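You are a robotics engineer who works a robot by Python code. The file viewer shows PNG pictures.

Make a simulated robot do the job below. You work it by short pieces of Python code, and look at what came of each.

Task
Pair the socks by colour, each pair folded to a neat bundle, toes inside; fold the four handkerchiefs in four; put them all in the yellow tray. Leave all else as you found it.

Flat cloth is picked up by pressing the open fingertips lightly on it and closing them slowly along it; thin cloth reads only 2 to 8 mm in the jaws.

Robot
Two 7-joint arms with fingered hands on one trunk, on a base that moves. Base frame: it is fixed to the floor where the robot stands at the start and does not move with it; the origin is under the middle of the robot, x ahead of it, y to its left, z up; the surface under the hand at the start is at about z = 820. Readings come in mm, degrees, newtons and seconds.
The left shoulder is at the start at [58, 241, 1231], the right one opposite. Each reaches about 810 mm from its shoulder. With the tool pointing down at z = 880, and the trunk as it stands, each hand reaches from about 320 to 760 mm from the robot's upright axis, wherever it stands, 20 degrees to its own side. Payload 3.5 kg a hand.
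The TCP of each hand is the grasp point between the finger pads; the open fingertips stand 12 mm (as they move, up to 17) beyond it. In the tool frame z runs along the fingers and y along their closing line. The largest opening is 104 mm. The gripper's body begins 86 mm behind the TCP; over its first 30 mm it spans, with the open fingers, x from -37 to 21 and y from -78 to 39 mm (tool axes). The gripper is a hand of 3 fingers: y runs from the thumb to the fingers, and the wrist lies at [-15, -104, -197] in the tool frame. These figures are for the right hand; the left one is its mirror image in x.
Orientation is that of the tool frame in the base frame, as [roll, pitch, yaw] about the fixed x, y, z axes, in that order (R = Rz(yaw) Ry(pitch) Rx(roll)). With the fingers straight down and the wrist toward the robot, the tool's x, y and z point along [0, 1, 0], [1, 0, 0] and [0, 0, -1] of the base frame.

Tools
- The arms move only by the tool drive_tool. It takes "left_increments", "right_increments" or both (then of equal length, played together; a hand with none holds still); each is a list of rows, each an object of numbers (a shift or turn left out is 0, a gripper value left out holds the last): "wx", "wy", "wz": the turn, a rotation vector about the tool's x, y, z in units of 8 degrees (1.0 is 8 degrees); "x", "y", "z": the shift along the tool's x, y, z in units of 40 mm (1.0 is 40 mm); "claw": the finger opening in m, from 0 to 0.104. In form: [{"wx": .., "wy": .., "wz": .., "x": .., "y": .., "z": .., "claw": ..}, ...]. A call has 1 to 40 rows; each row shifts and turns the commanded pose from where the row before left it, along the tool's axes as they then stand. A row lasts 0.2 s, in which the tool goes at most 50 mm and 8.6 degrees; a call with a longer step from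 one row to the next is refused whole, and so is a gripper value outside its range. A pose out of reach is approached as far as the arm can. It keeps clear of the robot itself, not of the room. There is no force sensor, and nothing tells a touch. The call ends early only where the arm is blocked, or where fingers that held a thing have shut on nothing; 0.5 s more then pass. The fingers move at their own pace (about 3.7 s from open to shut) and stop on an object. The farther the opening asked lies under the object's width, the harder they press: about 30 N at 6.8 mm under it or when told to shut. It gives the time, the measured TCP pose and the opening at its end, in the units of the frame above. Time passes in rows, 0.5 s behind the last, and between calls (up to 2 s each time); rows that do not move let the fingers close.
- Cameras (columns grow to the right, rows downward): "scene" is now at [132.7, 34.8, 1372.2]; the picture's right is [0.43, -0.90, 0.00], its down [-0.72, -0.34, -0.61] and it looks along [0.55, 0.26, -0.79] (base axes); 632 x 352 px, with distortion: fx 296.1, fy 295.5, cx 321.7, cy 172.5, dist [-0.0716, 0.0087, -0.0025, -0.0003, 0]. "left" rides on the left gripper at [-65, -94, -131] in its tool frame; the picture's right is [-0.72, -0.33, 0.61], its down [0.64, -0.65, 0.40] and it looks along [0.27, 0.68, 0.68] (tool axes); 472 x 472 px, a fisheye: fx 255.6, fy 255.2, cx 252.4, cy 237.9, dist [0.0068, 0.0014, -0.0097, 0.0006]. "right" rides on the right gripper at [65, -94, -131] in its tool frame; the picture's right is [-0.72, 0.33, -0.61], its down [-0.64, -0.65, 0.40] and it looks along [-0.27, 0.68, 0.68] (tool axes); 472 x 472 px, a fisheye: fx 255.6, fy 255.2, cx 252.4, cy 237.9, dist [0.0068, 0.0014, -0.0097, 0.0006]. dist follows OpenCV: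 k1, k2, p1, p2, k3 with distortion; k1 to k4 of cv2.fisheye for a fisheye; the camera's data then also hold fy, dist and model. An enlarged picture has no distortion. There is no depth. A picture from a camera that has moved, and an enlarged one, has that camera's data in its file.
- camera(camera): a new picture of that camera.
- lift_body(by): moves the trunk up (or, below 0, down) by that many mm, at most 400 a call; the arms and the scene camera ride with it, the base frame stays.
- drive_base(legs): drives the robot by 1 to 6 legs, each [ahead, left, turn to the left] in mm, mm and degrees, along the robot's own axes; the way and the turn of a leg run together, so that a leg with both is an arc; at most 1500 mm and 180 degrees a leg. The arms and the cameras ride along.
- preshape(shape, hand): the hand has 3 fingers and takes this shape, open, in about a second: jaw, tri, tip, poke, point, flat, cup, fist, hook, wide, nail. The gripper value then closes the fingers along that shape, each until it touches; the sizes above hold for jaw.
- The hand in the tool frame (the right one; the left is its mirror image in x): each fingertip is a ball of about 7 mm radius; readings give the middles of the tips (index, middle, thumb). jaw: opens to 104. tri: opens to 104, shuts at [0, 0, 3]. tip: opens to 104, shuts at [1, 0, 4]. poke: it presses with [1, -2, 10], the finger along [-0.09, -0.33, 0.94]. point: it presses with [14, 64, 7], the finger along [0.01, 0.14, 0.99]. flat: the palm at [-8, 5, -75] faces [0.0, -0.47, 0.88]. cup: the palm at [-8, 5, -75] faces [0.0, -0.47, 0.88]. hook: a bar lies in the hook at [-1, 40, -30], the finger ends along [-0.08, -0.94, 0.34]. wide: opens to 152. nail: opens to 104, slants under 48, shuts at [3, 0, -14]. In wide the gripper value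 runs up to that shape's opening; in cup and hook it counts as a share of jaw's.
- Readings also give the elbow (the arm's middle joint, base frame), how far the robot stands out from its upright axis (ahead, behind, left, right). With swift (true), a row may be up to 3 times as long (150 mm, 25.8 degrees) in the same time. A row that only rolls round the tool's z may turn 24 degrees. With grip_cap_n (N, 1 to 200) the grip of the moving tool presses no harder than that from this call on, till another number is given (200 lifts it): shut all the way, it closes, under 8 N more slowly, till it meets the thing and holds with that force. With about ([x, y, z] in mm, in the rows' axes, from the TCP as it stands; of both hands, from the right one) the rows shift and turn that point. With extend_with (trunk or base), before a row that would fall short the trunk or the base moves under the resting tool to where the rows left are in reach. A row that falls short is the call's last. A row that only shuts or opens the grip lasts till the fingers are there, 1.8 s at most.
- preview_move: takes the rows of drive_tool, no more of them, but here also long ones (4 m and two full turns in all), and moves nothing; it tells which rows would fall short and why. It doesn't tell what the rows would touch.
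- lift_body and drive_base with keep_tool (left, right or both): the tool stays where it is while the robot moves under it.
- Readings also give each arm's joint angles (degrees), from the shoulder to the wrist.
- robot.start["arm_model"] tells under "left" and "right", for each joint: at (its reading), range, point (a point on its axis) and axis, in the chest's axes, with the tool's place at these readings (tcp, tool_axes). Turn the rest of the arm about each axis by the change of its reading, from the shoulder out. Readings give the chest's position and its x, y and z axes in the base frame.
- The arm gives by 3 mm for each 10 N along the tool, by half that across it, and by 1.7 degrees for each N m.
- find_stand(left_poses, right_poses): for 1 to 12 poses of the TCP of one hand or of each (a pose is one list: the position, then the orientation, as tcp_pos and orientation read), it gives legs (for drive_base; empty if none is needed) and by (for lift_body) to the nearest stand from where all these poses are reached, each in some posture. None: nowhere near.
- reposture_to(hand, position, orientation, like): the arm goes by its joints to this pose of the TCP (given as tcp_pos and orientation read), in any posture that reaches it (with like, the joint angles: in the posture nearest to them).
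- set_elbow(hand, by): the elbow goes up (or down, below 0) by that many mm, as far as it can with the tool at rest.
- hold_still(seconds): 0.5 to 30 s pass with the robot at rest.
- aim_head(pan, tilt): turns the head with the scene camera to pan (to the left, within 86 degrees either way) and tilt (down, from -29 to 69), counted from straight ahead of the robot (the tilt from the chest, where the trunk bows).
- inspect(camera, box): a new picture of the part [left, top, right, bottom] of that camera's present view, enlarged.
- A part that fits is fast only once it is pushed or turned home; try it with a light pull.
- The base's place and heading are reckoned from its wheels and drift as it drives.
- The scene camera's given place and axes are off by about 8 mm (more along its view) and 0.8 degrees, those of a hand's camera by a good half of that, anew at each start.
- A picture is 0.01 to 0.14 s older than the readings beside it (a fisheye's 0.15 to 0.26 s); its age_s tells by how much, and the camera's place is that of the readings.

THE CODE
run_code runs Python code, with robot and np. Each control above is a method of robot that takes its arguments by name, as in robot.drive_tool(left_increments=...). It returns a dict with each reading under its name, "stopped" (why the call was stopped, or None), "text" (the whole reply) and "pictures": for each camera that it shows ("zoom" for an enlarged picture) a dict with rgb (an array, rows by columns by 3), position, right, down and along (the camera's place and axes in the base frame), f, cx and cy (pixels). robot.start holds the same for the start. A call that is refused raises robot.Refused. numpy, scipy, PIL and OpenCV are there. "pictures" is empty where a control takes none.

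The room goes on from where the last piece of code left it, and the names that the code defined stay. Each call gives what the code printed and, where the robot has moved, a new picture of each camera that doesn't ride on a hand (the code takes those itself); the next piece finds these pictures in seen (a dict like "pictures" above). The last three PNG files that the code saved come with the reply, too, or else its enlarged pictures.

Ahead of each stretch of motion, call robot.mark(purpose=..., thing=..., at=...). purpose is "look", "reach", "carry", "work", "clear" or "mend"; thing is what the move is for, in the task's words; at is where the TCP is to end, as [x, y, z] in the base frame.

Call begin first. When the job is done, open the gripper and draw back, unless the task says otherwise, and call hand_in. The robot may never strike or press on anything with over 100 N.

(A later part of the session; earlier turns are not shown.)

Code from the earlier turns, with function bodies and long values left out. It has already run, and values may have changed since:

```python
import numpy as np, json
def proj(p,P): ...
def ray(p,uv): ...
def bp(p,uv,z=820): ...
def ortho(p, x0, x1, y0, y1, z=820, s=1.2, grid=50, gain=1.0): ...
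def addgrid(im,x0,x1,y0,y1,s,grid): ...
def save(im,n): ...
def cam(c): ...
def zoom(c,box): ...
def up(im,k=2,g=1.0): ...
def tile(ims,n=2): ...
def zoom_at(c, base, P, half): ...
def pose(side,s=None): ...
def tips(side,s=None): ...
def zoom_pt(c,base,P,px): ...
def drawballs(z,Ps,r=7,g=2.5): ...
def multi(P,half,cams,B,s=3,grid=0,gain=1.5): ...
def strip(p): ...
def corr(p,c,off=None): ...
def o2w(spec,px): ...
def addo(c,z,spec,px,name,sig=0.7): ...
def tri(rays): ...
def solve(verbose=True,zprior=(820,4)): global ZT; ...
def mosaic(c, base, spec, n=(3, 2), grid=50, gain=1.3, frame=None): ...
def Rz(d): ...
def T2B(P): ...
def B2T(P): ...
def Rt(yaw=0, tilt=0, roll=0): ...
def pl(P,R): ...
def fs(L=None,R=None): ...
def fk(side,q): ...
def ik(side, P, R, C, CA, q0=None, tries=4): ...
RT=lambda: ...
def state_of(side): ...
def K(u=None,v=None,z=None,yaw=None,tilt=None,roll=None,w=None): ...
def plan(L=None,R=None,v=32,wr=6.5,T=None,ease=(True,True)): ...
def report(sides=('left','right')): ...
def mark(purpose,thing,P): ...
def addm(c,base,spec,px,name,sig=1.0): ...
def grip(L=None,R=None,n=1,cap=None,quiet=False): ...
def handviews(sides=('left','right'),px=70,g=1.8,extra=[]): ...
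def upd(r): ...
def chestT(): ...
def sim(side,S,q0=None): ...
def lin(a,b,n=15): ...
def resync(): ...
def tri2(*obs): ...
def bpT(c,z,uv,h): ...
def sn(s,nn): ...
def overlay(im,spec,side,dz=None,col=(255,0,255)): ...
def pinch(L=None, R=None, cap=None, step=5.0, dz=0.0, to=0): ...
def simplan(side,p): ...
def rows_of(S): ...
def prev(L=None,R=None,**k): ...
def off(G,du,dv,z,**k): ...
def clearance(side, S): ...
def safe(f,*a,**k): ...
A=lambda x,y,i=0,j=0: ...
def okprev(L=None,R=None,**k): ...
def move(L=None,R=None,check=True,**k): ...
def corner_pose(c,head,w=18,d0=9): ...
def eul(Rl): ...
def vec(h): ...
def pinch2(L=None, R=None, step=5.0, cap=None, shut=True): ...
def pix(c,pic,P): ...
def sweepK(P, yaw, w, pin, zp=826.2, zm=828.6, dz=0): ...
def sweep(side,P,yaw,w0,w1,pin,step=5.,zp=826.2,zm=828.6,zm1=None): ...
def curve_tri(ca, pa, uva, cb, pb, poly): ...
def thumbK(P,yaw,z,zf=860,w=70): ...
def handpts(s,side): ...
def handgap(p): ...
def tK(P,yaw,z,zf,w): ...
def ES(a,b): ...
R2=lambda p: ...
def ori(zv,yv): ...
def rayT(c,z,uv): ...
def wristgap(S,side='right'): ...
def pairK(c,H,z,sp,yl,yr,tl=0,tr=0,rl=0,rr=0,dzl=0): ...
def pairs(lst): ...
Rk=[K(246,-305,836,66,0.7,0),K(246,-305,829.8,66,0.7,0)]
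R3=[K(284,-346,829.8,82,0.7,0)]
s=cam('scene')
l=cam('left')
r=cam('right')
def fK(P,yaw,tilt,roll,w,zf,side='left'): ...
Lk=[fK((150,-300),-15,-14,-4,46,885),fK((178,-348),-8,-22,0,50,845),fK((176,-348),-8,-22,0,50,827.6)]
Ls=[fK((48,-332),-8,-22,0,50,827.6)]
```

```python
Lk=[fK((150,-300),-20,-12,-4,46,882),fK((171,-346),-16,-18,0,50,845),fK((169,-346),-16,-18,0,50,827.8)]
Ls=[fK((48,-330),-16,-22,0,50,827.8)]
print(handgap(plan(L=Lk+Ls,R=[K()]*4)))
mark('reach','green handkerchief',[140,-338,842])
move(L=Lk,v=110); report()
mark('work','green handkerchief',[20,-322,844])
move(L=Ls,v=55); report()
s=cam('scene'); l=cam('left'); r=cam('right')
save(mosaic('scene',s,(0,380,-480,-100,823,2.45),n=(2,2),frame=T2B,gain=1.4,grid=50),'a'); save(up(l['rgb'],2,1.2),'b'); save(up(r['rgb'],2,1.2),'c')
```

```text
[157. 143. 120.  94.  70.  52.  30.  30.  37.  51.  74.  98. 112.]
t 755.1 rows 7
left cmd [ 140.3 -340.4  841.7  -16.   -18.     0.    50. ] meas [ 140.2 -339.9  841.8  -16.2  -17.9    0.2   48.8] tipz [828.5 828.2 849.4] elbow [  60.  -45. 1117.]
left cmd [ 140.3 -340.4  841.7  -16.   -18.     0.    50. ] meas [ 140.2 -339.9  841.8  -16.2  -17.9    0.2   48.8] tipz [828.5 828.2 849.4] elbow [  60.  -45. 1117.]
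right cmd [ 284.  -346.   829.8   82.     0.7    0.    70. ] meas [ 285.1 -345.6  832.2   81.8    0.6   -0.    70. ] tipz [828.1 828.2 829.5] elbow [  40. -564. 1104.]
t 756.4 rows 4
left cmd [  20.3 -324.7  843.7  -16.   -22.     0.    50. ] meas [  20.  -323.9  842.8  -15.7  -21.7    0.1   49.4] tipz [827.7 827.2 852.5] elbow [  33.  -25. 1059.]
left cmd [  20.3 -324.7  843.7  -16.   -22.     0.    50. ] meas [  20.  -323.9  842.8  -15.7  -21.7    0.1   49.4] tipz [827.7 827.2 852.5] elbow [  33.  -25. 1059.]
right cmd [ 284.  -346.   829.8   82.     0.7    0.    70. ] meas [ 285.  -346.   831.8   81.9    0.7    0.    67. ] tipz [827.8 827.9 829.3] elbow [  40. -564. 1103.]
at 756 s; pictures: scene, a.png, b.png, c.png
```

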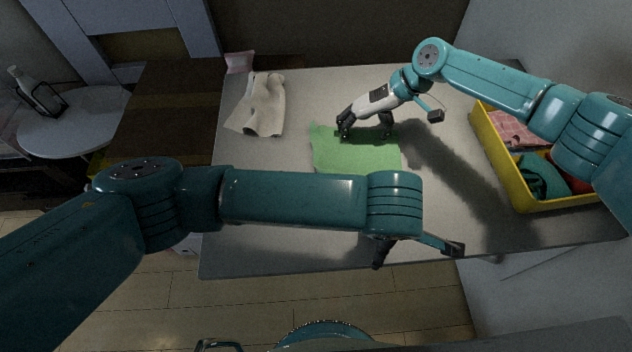

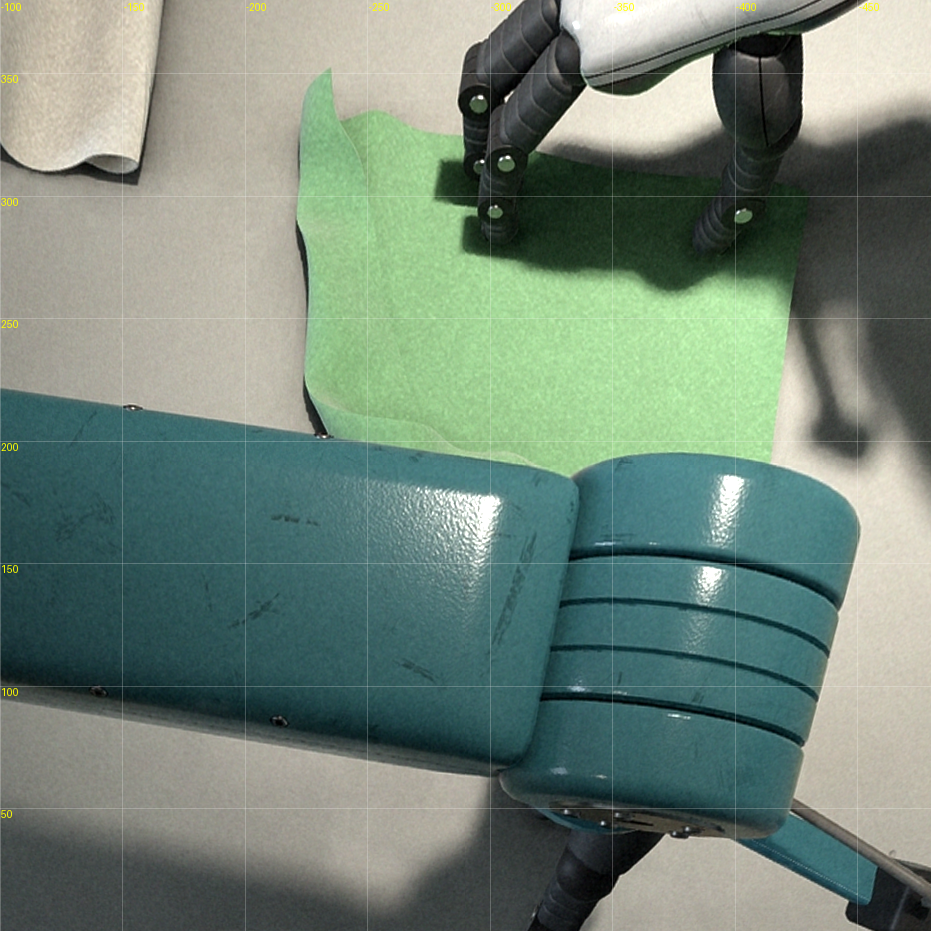

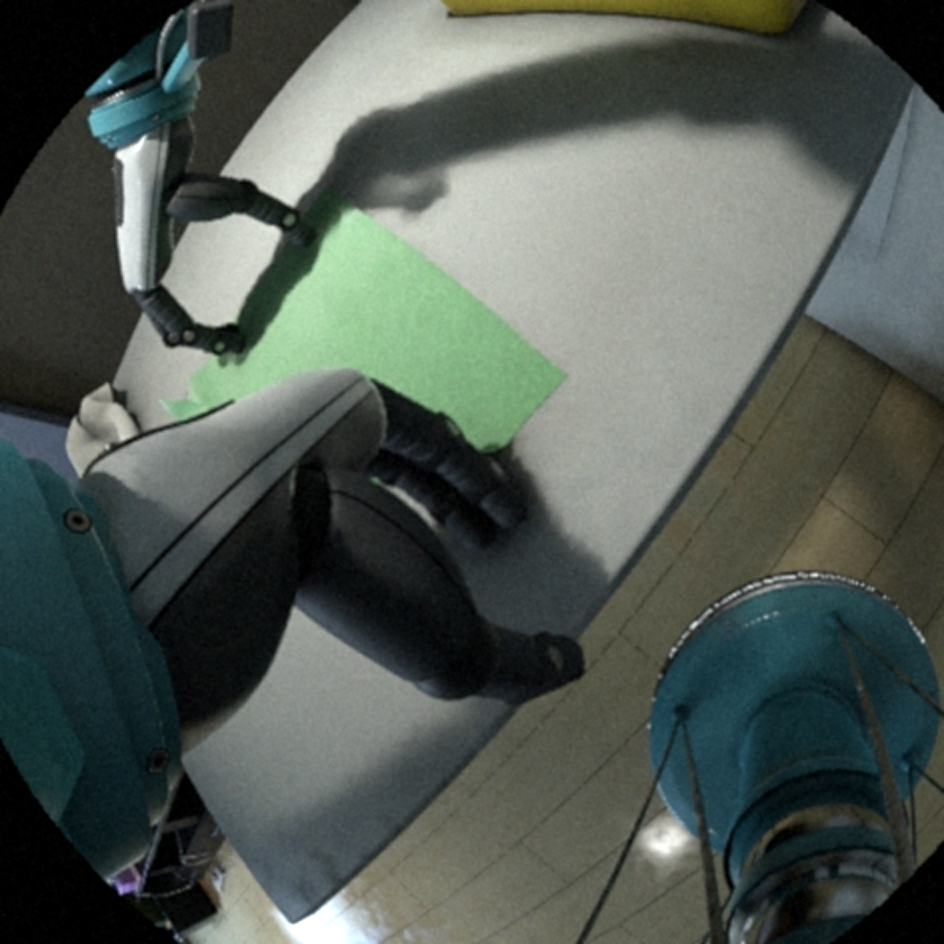

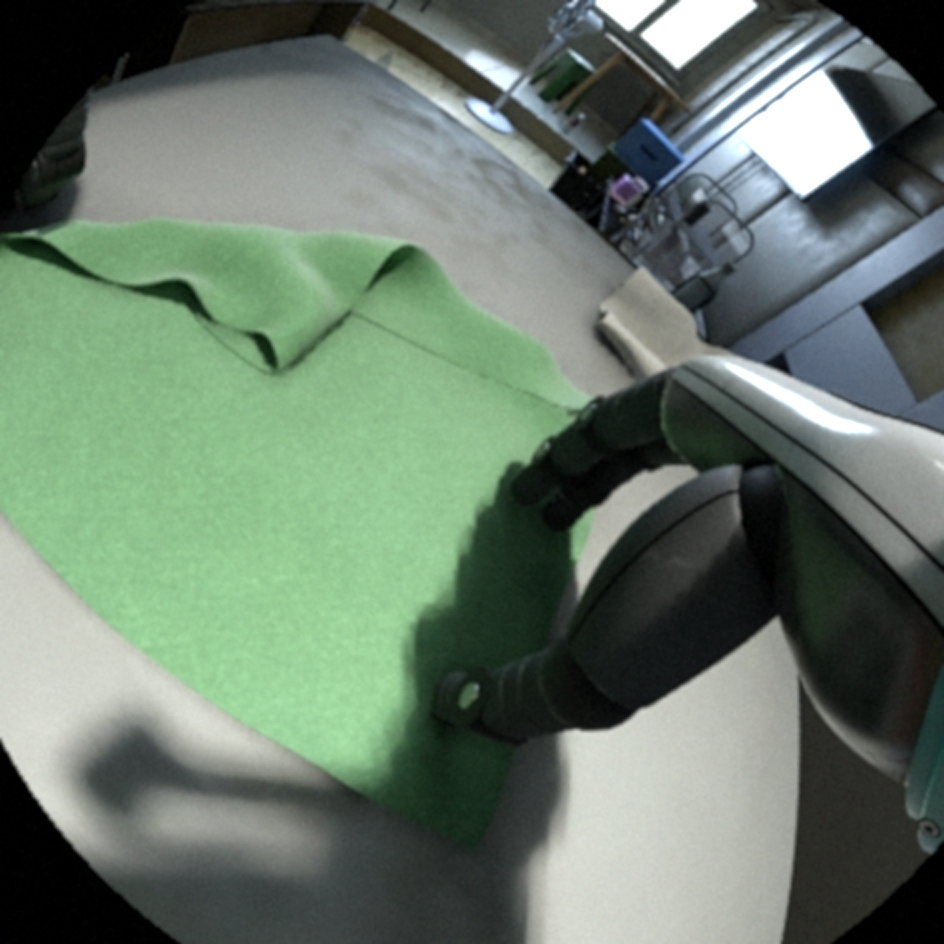

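```python
save(mosaic('right',r,(30,290,-400,-140,826,3.6),n=(2,2),frame=T2B,gain=1.3,grid=25),'a')
z=robot.inspect(camera='right',box=[0,60,230,290])['pictures']['zoom']; save(up(z['rgb'],2,1.4),'b')
print(bpT('left',l,(567/2,376/2),822),bpT('left',l,(335/2,193/2),822),bpT('left',l,(500/2,449/2),824))
```

```text
[[  59.3 -392.8  822. ]] [[ 284.6 -425.7  822. ]] [[  65.2 -353.2  824. ]]
at 756 s; pictures: a.png, b.png
```

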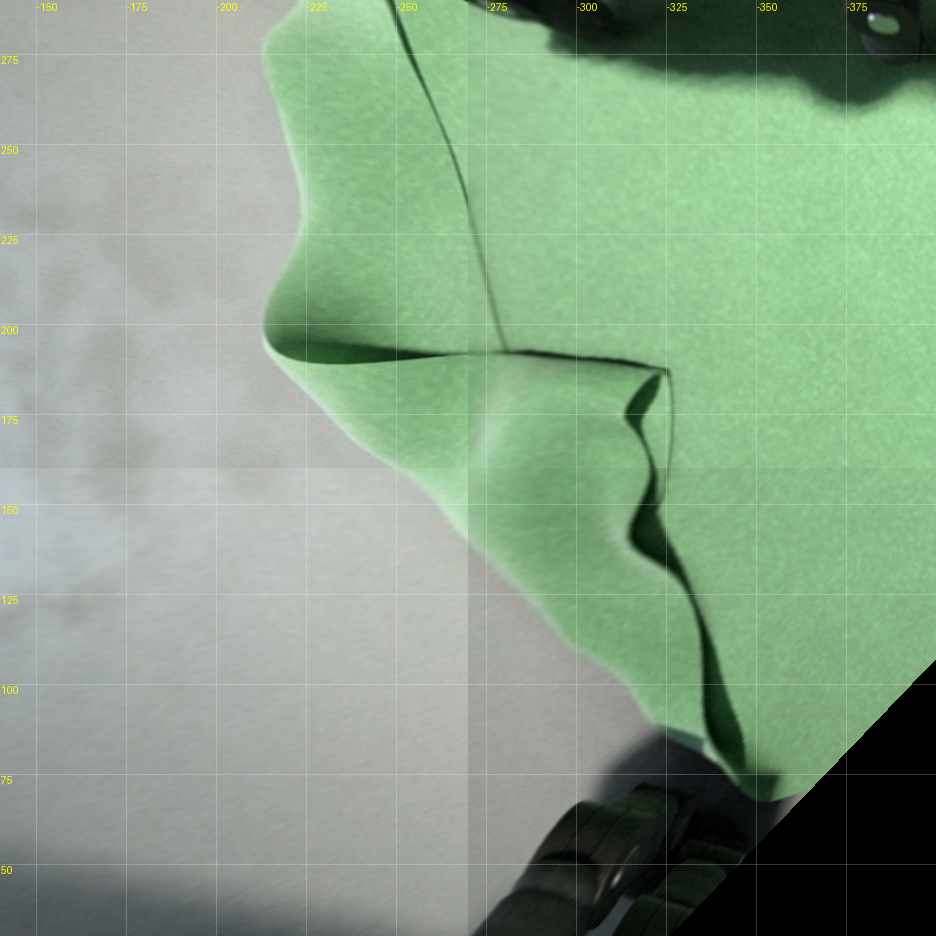

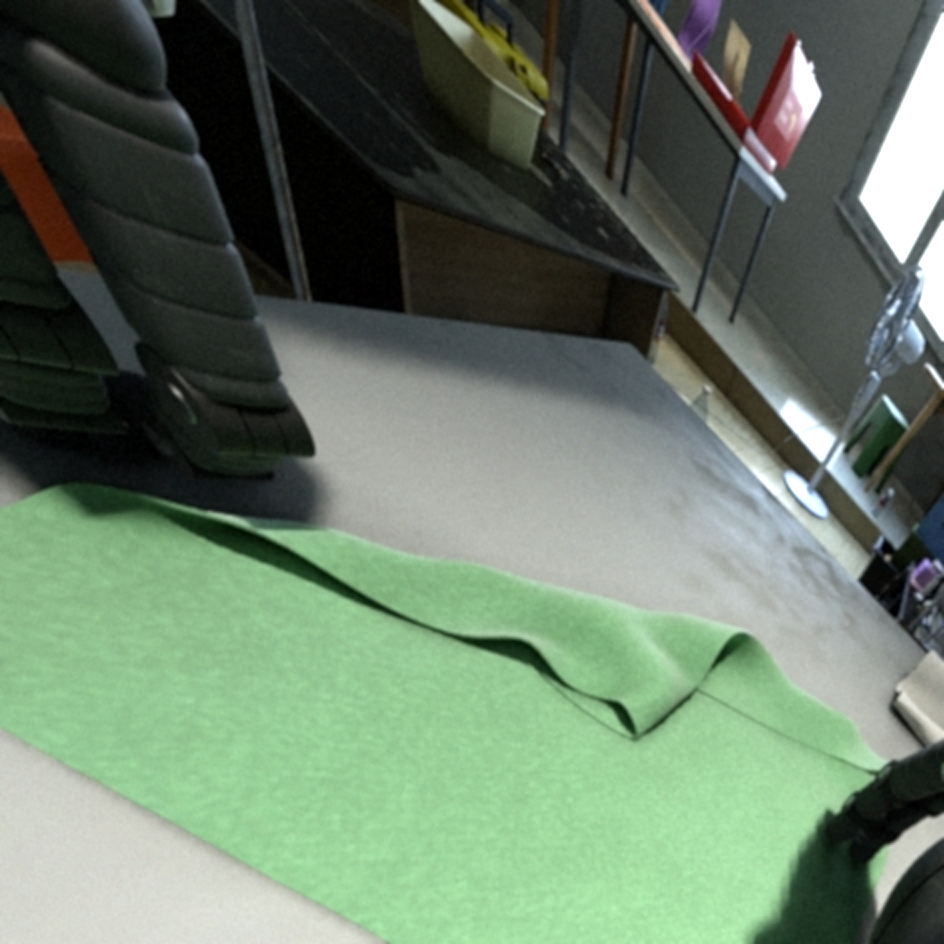

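```python
P0=np.array([190,-343.]); P1=np.array([88,-150.]); yw=-62
Lk=[fK((60,-332),-22,-18,0,50,862),fK((160,-340),-55,-15,0,50,868),fK(P0,yw,-15,0,50,842),fK(P0+[-1,2],yw,-15,0,50,828.4)]
Ls=[fK((P0+P1)/2,yw,-20,0,50,828.2),fK(P1,yw,-22,0,50,828.0)]
prev(L=Lk+Ls)
print(handgap(plan(L=Lk+Ls,R=[K()]*6)))
```

```text
17 rows ['every row is in reach']
[112. 107. 102.  92.  79.  64.  49.  36.  24.  23.  34.  50.  73.  96. 120. 146. 168. 180.]
at 756 s; pictures: scene
```

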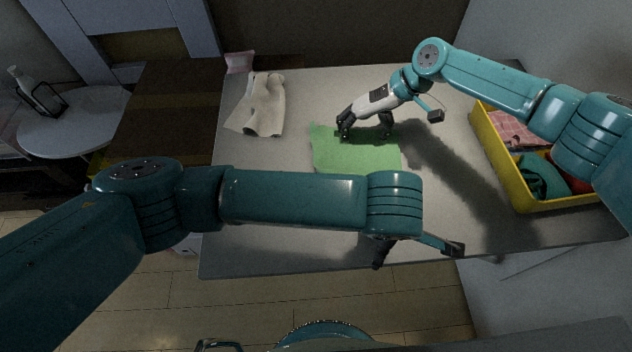

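```python
mark('reach','green handkerchief',[175,-315,841])
move(L=Lk,v=110,wr=40); report()
mark('work','green handkerchief',[75,-125,844])
move(L=Ls,v=60); report()
s=cam('scene'); l=cam('left'); r=cam('right')
save(mosaic('scene',s,(0,380,-480,-100,823,2.45),n=(2,2),frame=T2B,gain=1.4,grid=50),'a'); save(up(l['rgb'],2,1.2),'b'); save(up(r['rgb'],2,1.2),'c')
```

```text
t 761.0 rows 20
left cmd [ 172.8 -315.8  840.7  -62.   -15.     0.    50. ] meas [ 172.7 -315.8  840.6  -61.7  -15.1   -0.1   50.2] tipz [828.1 828.4 846.6] elbow [  61.   -8. 1103.]
left cmd [ 172.8 -315.8  840.7  -62.   -15.     0.    50. ] meas [ 172.7 -315.8  840.6  -61.7  -15.1   -0.1   50.2] tipz [828.1 828.4 846.6] elbow [  61.   -8. 1103.]
right cmd [ 284.  -346.   829.8   82.     0.7    0.    70. ] meas [ 285.4 -346.1  832.    81.9    0.8    0.    73.6] tipz [828.1 828.9 828.3] elbow [  40. -564. 1103.]
t 762.7 rows 6
left cmd [  72.6 -126.4  843.9  -62.   -22.     0.    50. ] meas [  71.5 -126.7  843.8  -61.8  -22.     0.2   49.8] tipz [827.8 828.1 853.7] elbow [  28.  173. 1113.]
left cmd [  72.6 -126.4  843.9  -62.   -22.     0.    50. ] meas [  71.5 -126.7  843.8  -61.8  -22.     0.2   49.8] tipz [827.8 828.1 853.7] elbow [  28.  173. 1113.]
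right cmd [ 284.  -346.   829.8   82.     0.7    0.    70. ] meas [ 285.3 -346.   832.4   81.8    0.7    0.    70. ] tipz [828.4 829.5 828.8] elbow [  40. -564. 1104.]
at 763 s; pictures: scene, a.png, b.png, c.png
```

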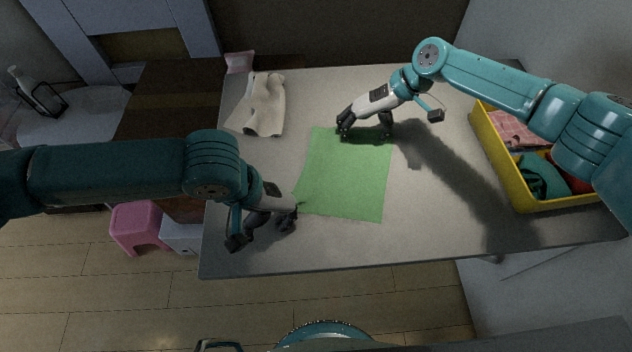

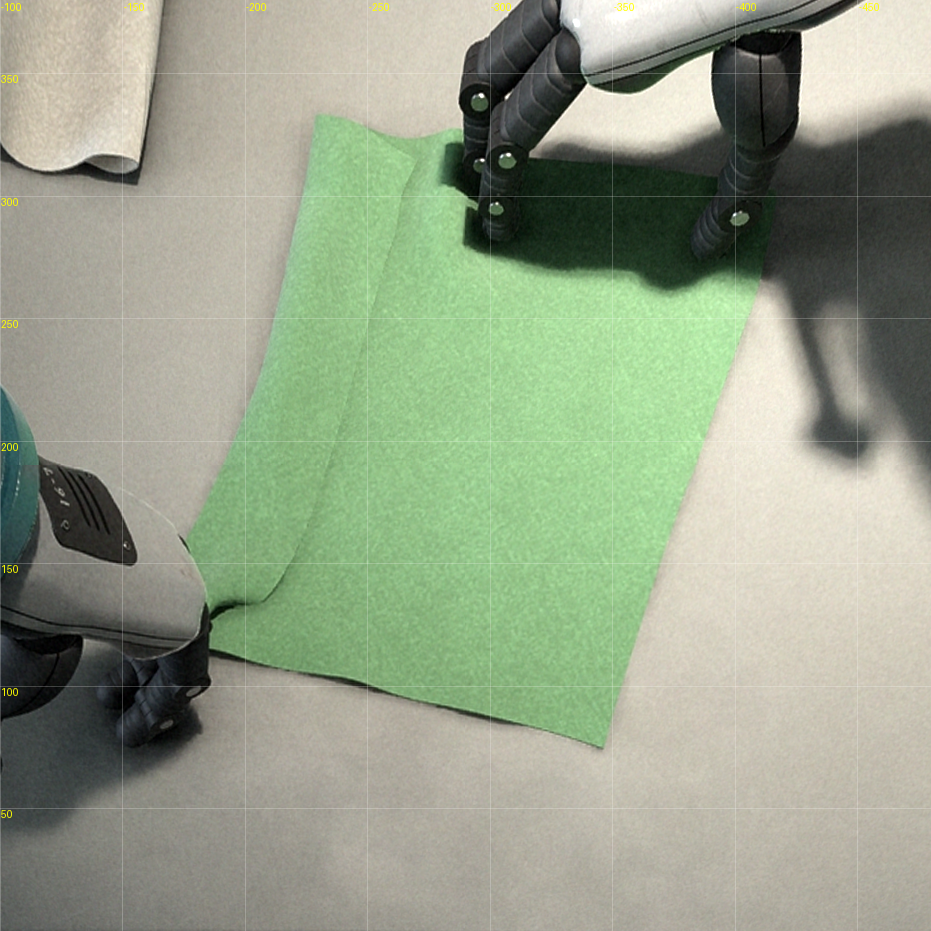

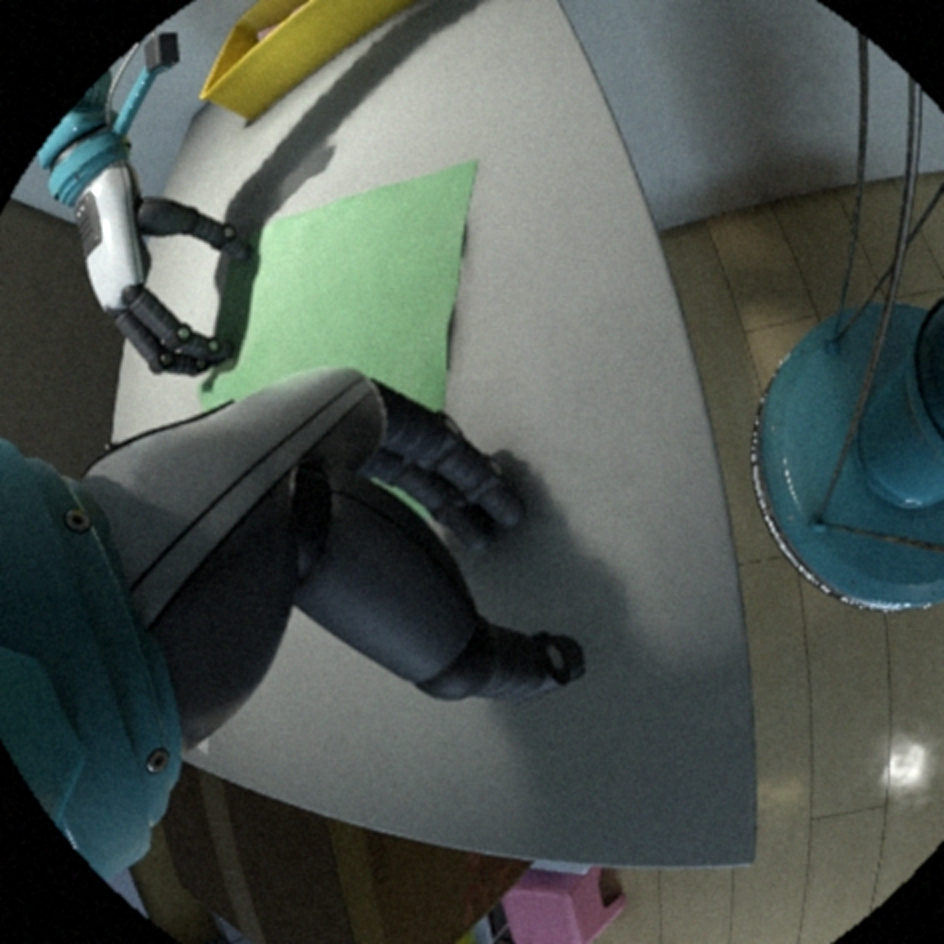

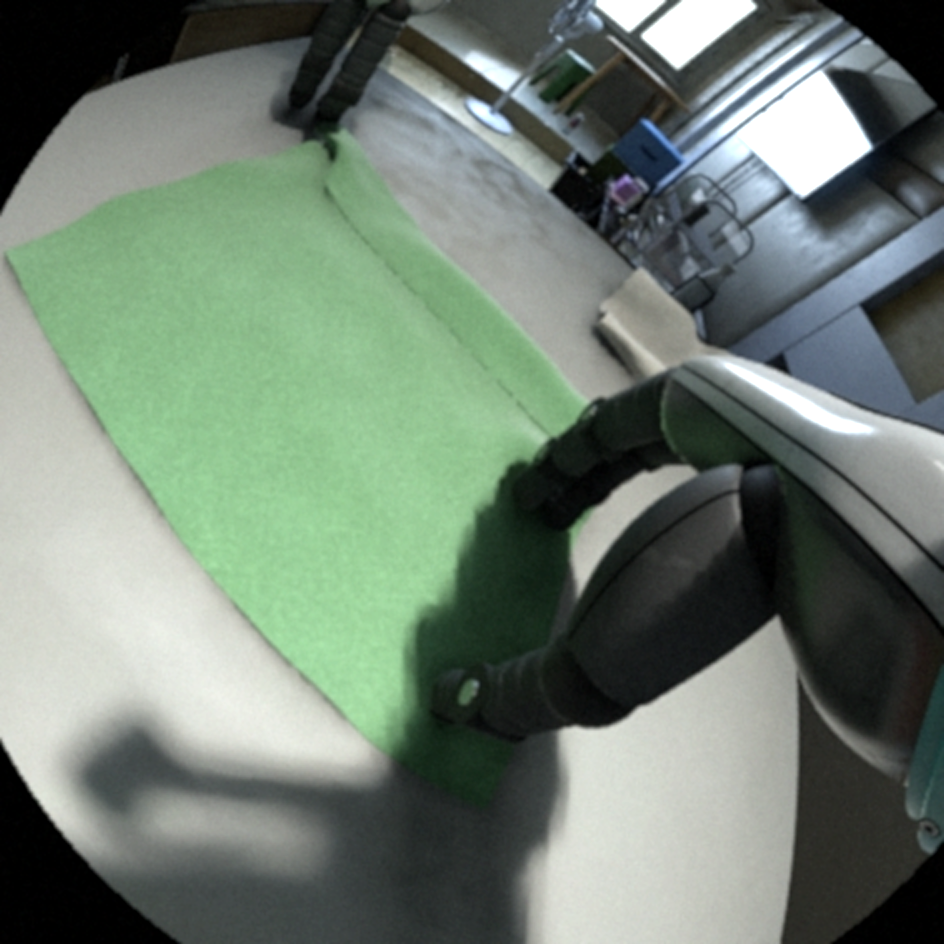

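```python
za=zoom_at('scene',s,T2B([130,-195,826]),24); zc=zoom_at('right',r,T2B([128,-190,826]),40); zd=zoom_at('scene',s,T2B([322,-250,826]),22)
save(up(za['rgb'],2,1.5),'a'); save(up(zc['rgb'],2,1.4),'b'); save(up(zd['rgb'],2,1.3),'c')
for yw,tl in ((-17,27),(-17,18),(10,22),(-40,27)):
    print(yw,tl); prev(L=[K(75,-140,880,(yw-62)/2,0,0,34),K(110,-190,870,yw,tl,0,34),K(110,-190,842,yw,tl,0,34)])
```

```text
-17 27
13 rows ['every row is in reach']
-17 18
12 rows ['every row is in reach']
10 22
16 rows ["left hand would fall short: row 12, 13, 14 (row 12: the arm would meet the robot's body; short by 5.0 mm and 3.0 degrees; another posture of the arm reaches the last pose; with extend_with the robot looks for a place from which the rows are in reach)"]
  at left [ 101. -178.  876.    3.   18.    0.]
-40 27
11 rows ['every row is in reach']
at 763 s; pictures: scene, a.png, b.png, c.png
```

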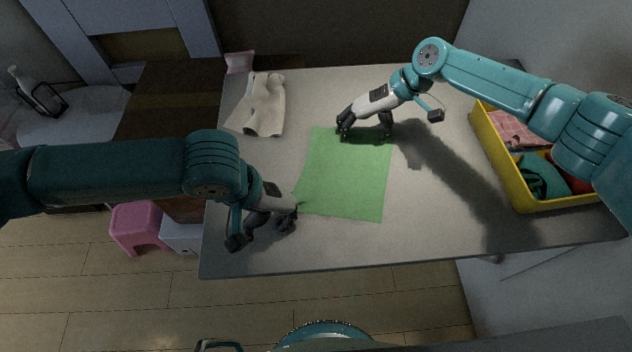

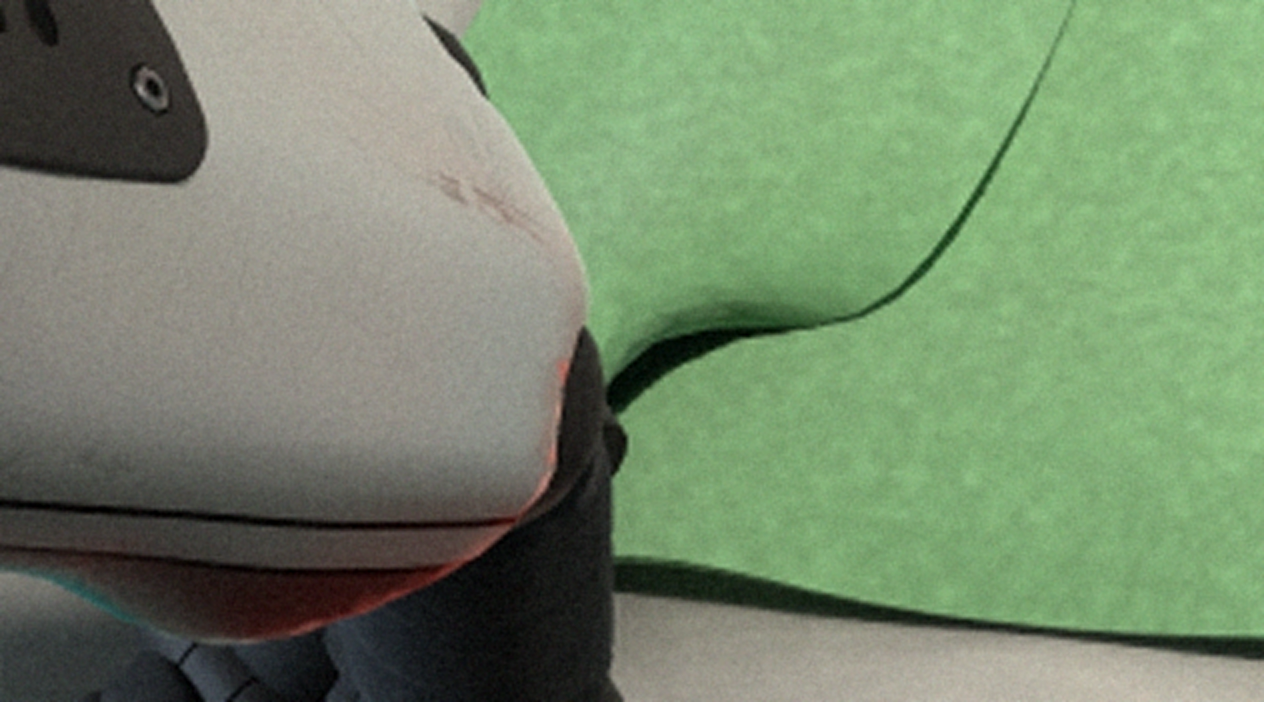

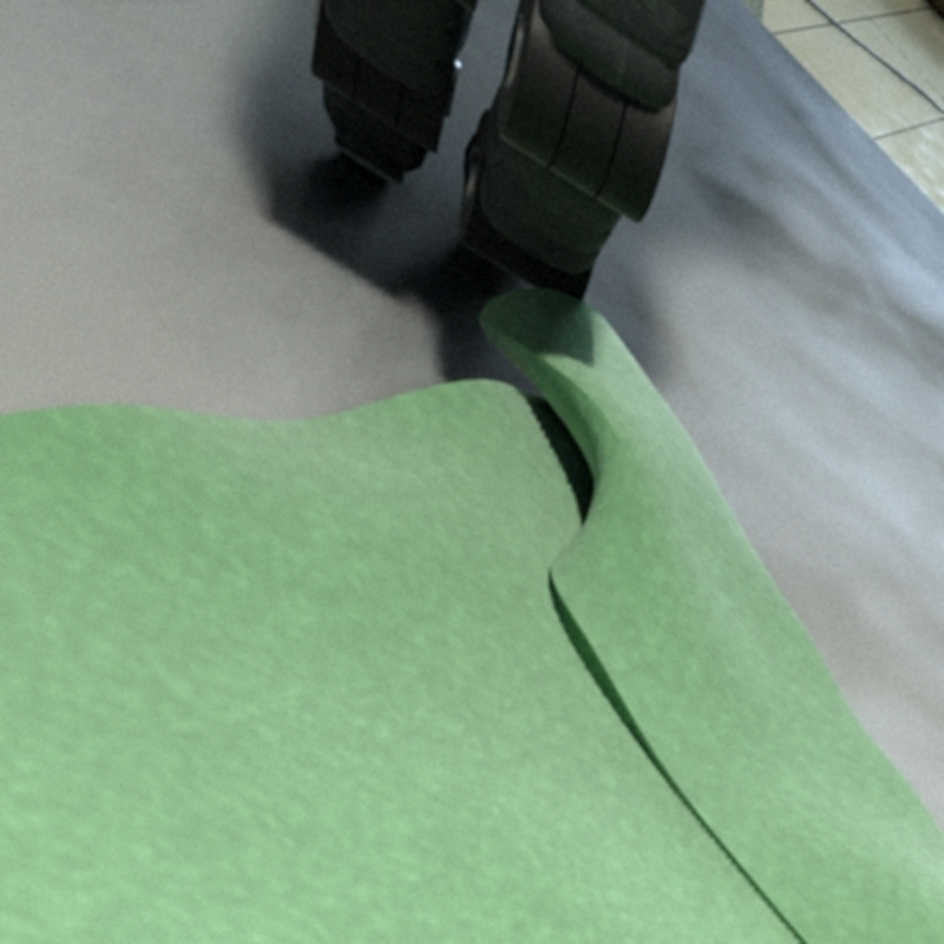

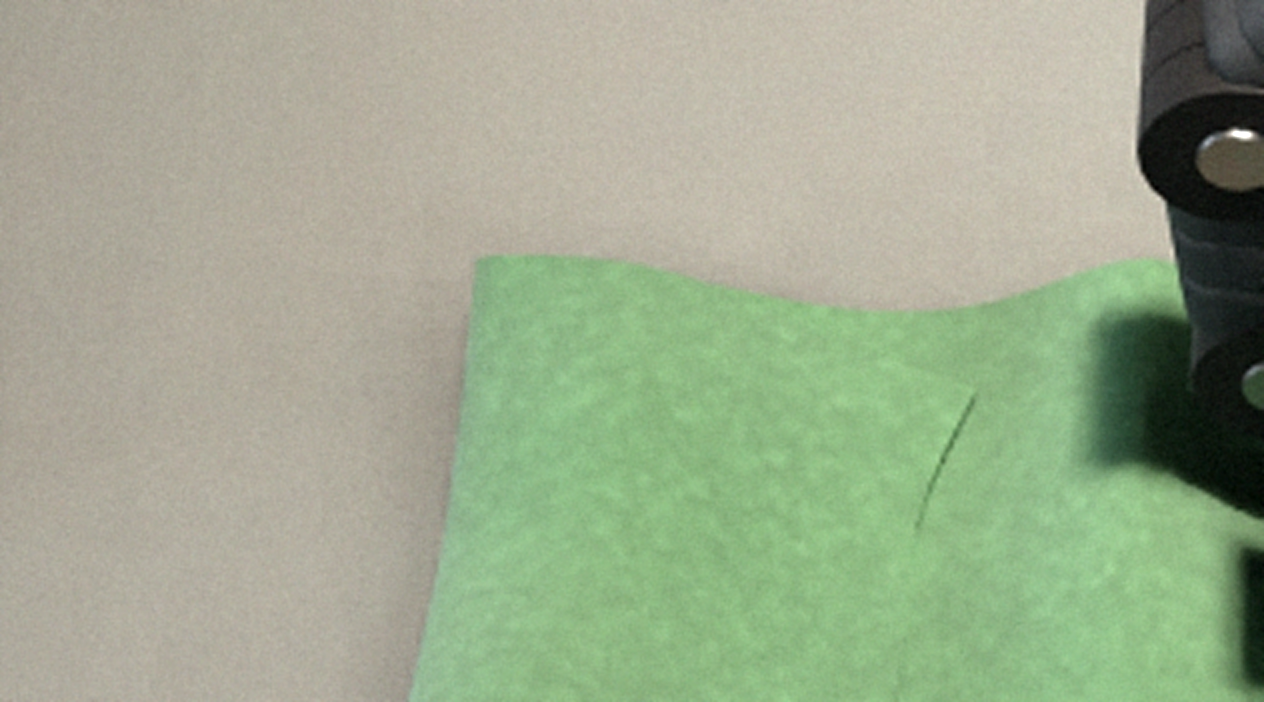

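```python
mark('reach','green handkerchief',[78,-130,895])
move(L=[K(68,-118,870,-55,-10,0,44),K(80,-128,895,-40,16,0,34)],v=90,wr=40)
s=cam('scene'); l=cam('left'); r=cam('right')
za=zoom_at('scene',s,T2B([122,-180,828]),24); zb=zoom_at('left',l,T2B([122,-180,828]),48); zc=zoom_at('right',r,T2B([122,-180,828]),32)
save(up(za['rgb'],2,1.5),'a'); save(up(zb['rgb'],2,1.4),'b'); save(up(zc['rgb'],2,1.3),'c')
```

```text
t 765.1 rows 9
left cmd [  80. -128.  895.  -40.   16.    0.   34.] meas [  79.4 -127.8  894.7  -40.2   16.1   -0.    35.6] tipz [897.1 898.7 884.9] elbow [ -81.  258. 1082.]
at 765 s; pictures: scene, a.png, b.png, c.png
```

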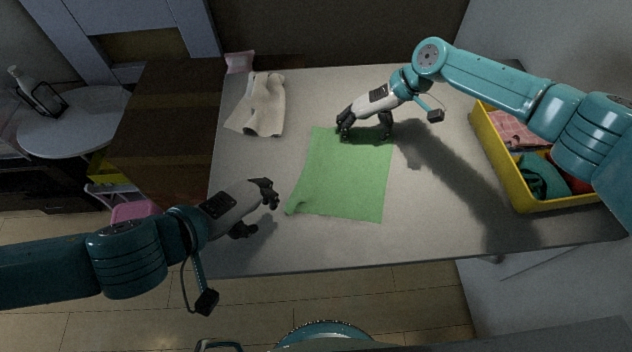

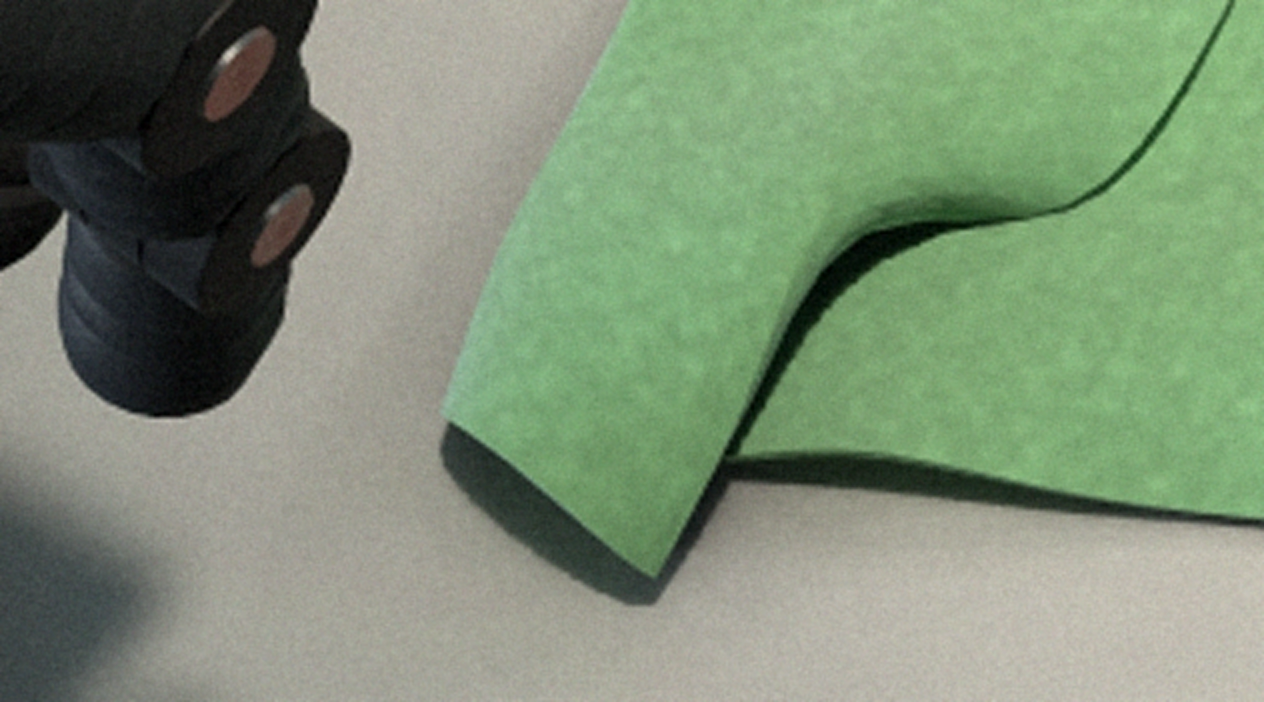

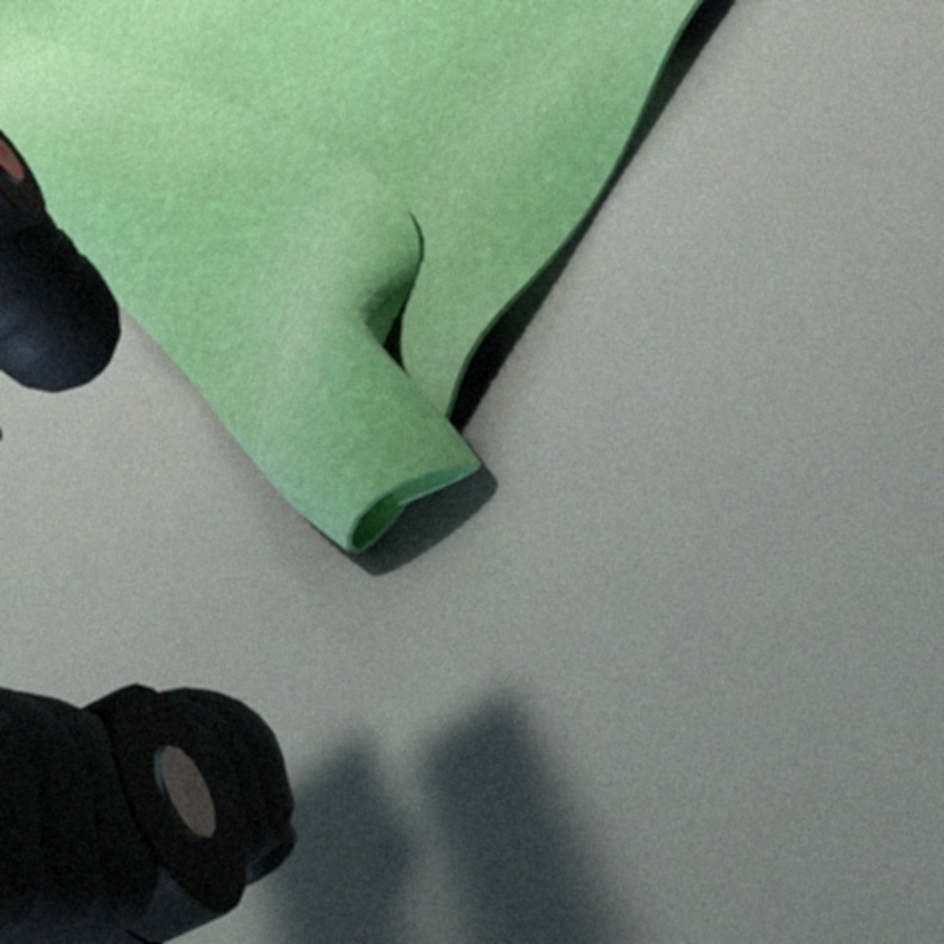

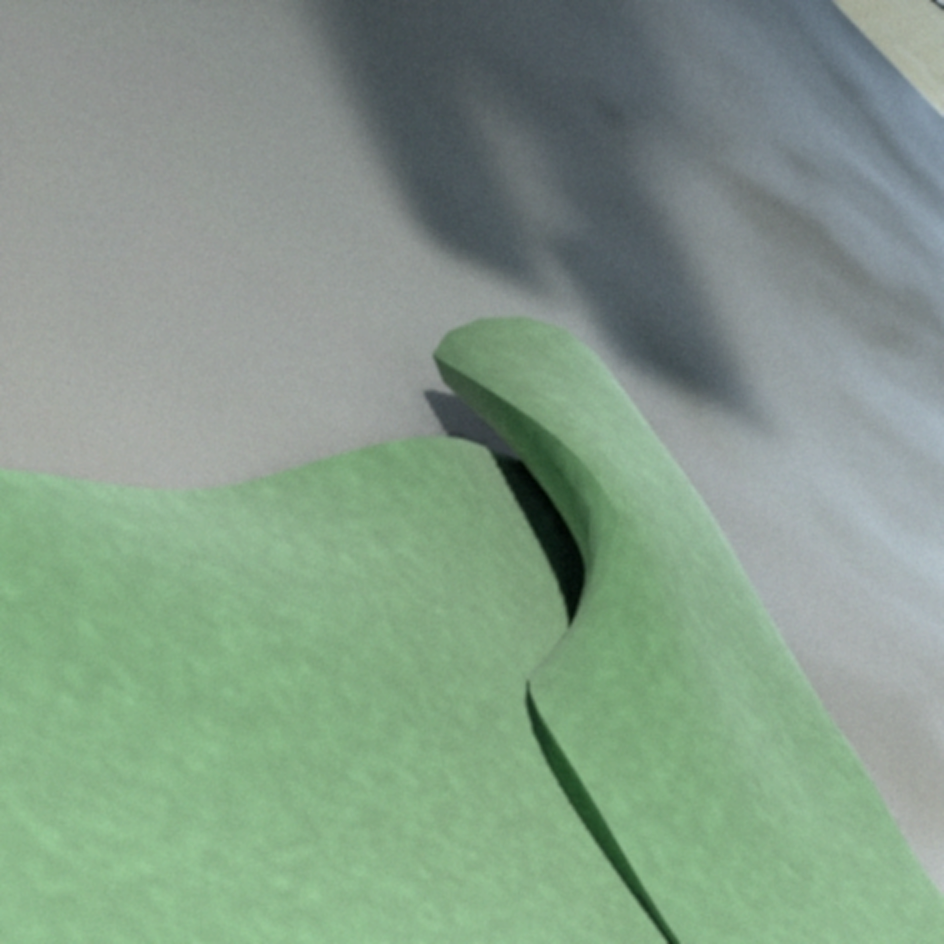

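```python
print('tip',tri2(('scene',za,(655/2,578/2)),('left',zb,(480/2,465/2)),('right',zc,(435/2,355/2))))
print('tip s-r',tri2(('scene',za,(655/2,578/2)),('right',zc,(435/2,355/2))))
print('tip l-r',tri2(('left',zb,(480/2,465/2)),('right',zc,(435/2,355/2))))
print('tip s-l',tri2(('scene',za,(655/2,578/2)),('left',zb,(480/2,465/2))))
print('crease end',tri2(('scene',za,(445/2,415/2)),('left',zb,(349/2,535/2))))
print('kink',tri2(('scene',za,(1110/2,180/2)),('right',zc,(528/2,683/2))))
print('shadow tip',bpT('scene',za,(655/2,600/2),820),bpT('left',zb,(497/2,485/2),820),bpT('right',zc,(425/2,392/2),820))
zb2=zoom_at('left',l,T2B([108,-166,828]),20); save(up(zb2['rgb'],2,1.6),'a')
```

```text
tip (array([ 106.1, -172.7,  823.3]), np.float64(0.6))
tip s-r (array([ 106. , -173.1,  823.5]), np.float64(0.3))
tip l-r (array([ 106.1, -172.2,  823.4]), np.float64(0.2))
tip s-l (array([ 106.5, -172.8,  822.6]), np.float64(0.5))
crease end (array([ 118.6, -158.5,  826.9]), np.float64(0.1))
kink (array([ 135.3, -208.2,  823.2]), np.float64(0.2))
shadow tip [[ 105.5 -172.9  820. ]] [[ 105.6 -171.3  820. ]] [[ 106.4 -173.2  820. ]]
at 765 s; pictures: a.png
```

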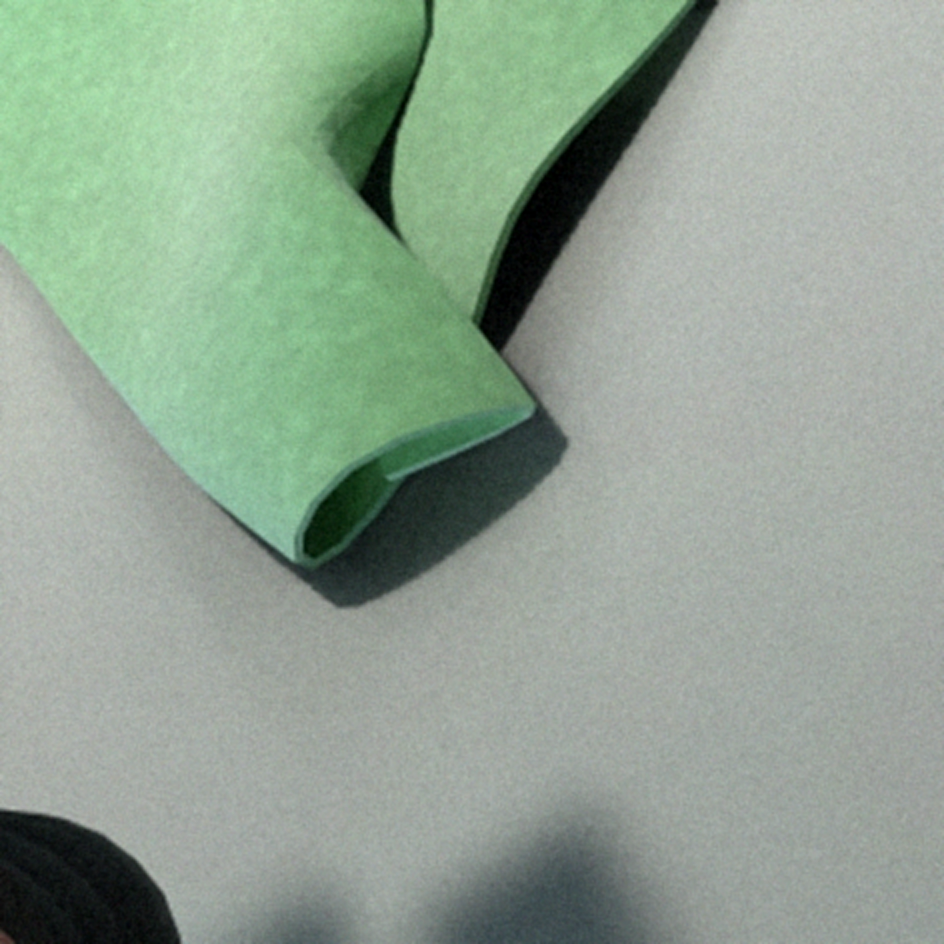

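```python
Rk=[K(282,-346,848,82,2,0,w=66),K(150,-340,850,76,8,8,w=24),K(136,-338,838,75,8,8,w=20),K(136,-338,830.2,75,8,8,w=20)]
P0=np.array([128,-232.]); P1=np.array([162,-102.]); yw=-105
Lk=[K(84,-135,892,-55,8,0,w=36),fK((120,-200),-98,-10,0,40,870),fK(P0,yw,-12,0,40,842),fK(P0,yw,-12,0,40,827.8)]
Ls=[fK((P0+P1)/2,yw,-18,0,40,828.0),fK(P1,yw,-18,0,40,827.6)]
prev(L=Lk+Ls,R=Rk+[K(),K()])
print(handgap(plan(L=Lk+Ls,R=Rk+[K(),K()])))
for k in Rk[-1:]:
    Rm=Rt(*k[3:6]); print([ (np.array(k[:3])+Rm@np.array(o)).round(1) for o in ([6,17,4],[-11,17,4],[0,-18,3])])
```

```text
18 rows ['every row is in reach']
right max err 0.3 elbow v min -667.0 end [ -42. -665. 1097.] q [ 57.  50. -80.  99.  99. -40. -43.]
[208. 204. 198. 192. 186. 173. 155. 134. 112.  90.  69.  51.  18.  13.  30.  60.  86. 111. 125.]
[array([ 134.2, -319.6,  829.5]), array([ 150.5, -323.7,  827.1]), array([ 131.1, -354.7,  824.8])]
at 765 s; pictures: scene
```

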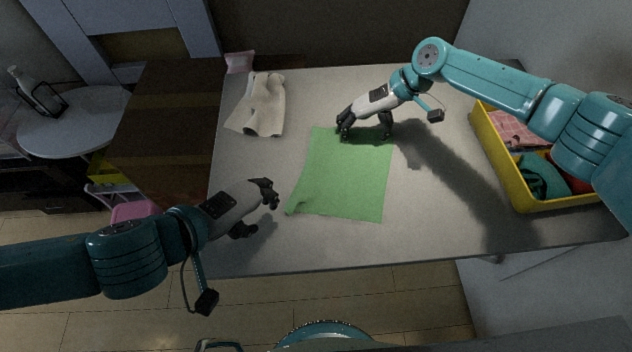

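```python
kp=tK((134,-346),75,825.6,835.5,20); print(np.round(kp,1))
kp2=list(kp); kp2[2]+=12
Rk=[K(282,-346,850,82,2,0,w=66),K(160,-335,856,76,14,0,w=24),kp2,kp]
Lk=[K(84,-135,892,-55,8,0,w=36),fK((122,-195),-98,-8,0,40,870),fK(P0,yw,-9,0,40,842),fK(P0,yw,-9,0,40,827.8)]
print(handgap(plan(L=Lk+Ls,R=Rk+[K(),K()])))
if handgap(plan(L=Lk+Ls,R=Rk+[K(),K()])).min()>22:
    mark('reach','green handkerchief',[135,-205,836])
    move(L=Lk,R=Rk,v=110,wr=45); report()
    mark('work','green handkerchief',[168,-78,840])
    move(L=Ls,v=55); report()
    s=cam('scene'); l=cam('left'); r=cam('right')
    save(mosaic('scene',s,(0,380,-440,-60,823,2.45),n=(2,2),frame=T2B,gain=1.4,grid=50),'a'); save(up(l['rgb'],2,1.2),'b'); save(up(r['rgb'],2,1.2),'c')
```

```text
[ 138.3 -329.9  834.1   75.    18.4    0.    20. ]
[208. 204. 198. 192. 186. 173. 155. 134. 112.  90.  70.  52.  17.  13.  31.  62.  88. 113. 127.]
at 765 s; pictures: none, as the robot has not moved
```

```python
kp=tK((153,-353),72,825.6,839,20); print(np.round(kp,1))
kp2=list(kp); kp2[2]+=12
Rk=[K(282,-346,850,82,2,0,w=66),K(175,-340,858,74,18,0,w=24),kp2,kp]
g=handgap(plan(L=Lk+Ls,R=Rk+[K(),K()])); print(g, wristgap(plan(R=Rk)['right'][1]).min())
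if g.min()>22:
    mark('reach','green handkerchief',[135,-205,836])
    move(L=Lk,R=Rk,v=110,wr=45); report()
    mark('work','green handkerchief',[168,-78,840])
    move(L=Ls,v=55); report()
    s=cam('scene'); l=cam('left'); r=cam('right')
    save(mosaic('scene',s,(0,380,-440,-60,823,2.45),n=(2,2),frame=T2B,gain=1.4,grid=50),'a'); save(up(l['rgb'],2,1.2),'b'); save(up(r['rgb'],2,1.2),'c')
```

```text
[ 157.8 -338.1  835.8   72.    24.4    0.    20. ]
[208. 204. 198. 192. 186. 174. 158. 139. 120. 101.  84.  69.  40.  36.  52.  81. 106. 129. 143.] 68.0
STOPPED stopped in row 5 (right hand): the held thing left the tool; the commanded pose is now the measured one
t: 766.6
left_tcp_pos: [402.8, 403.0, 894.2]
left_orientation: [167.2, -0.1, 60.3]
left_width: 36.8
left_shape: jaw
left_fingertips: [[-6.0, 24.7, 4.2], [11.0, 25.4, 2.4], [-0.2, -26.4, 2.1]]
left_joint angles: [52.0, 54.4, -85.3, 137.4, 12.8, -50.7, 51.7]
left_elbow: [156.0, 735.0, 1094.0]
right_tcp_pos: [657.5, 250.4, 839.8]
right_orientation: [178.8, -0.1, -172.3]
right_width: 67.4
right_shape: jaw
right_fingertips: [[5.8, 40.3, 5.0], [-10.4, 40.0, 4.1], [0.1, -41.3, 3.1]]
right_joint angles: [68.3, 27.6, -76.5, 58.7, 104.2, -56.9, -65.8]
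right_elbow: [481.0, -31.0, 1106.0]
left joints allow a turn about the tool's z of: [40.0, -90.0]
right joints allow a turn about the tool's z of: [30.0, -20.0]
trunk travel left (down, up): [-327.0, 427.0]
robot x, y, heading: [90.3, 226.9, 15.7]
stands out: [600.0, 240.0, 530.0, 430.0]
chest position: [124.4, 238.5, 1233.0]
chest axes: [[0.9572, 0.2689, -0.1067], [-0.2705, 0.9627, 0.0], [0.1027, 0.0289, 0.9943]]
head pan, tilt: [-5.0, 57.9]
stopped in row 5 (right hand): the held thing left the tool; the commanded pose is now the measured one
Traceback (most recent call last):
  File "code312", line 7, in <module>
    move(L=Lk,R=Rk,v=110,wr=45); report()
    ~~~~^^^^^^^^^^^^^^^^^^^^^^^
  File "code102", line 13, in move
    return _move(L,R,**k)
  File "code13", line 64, in move
    raise RuntimeError('stopped')
RuntimeError: stopped
at 767 s; pictures: scene
```

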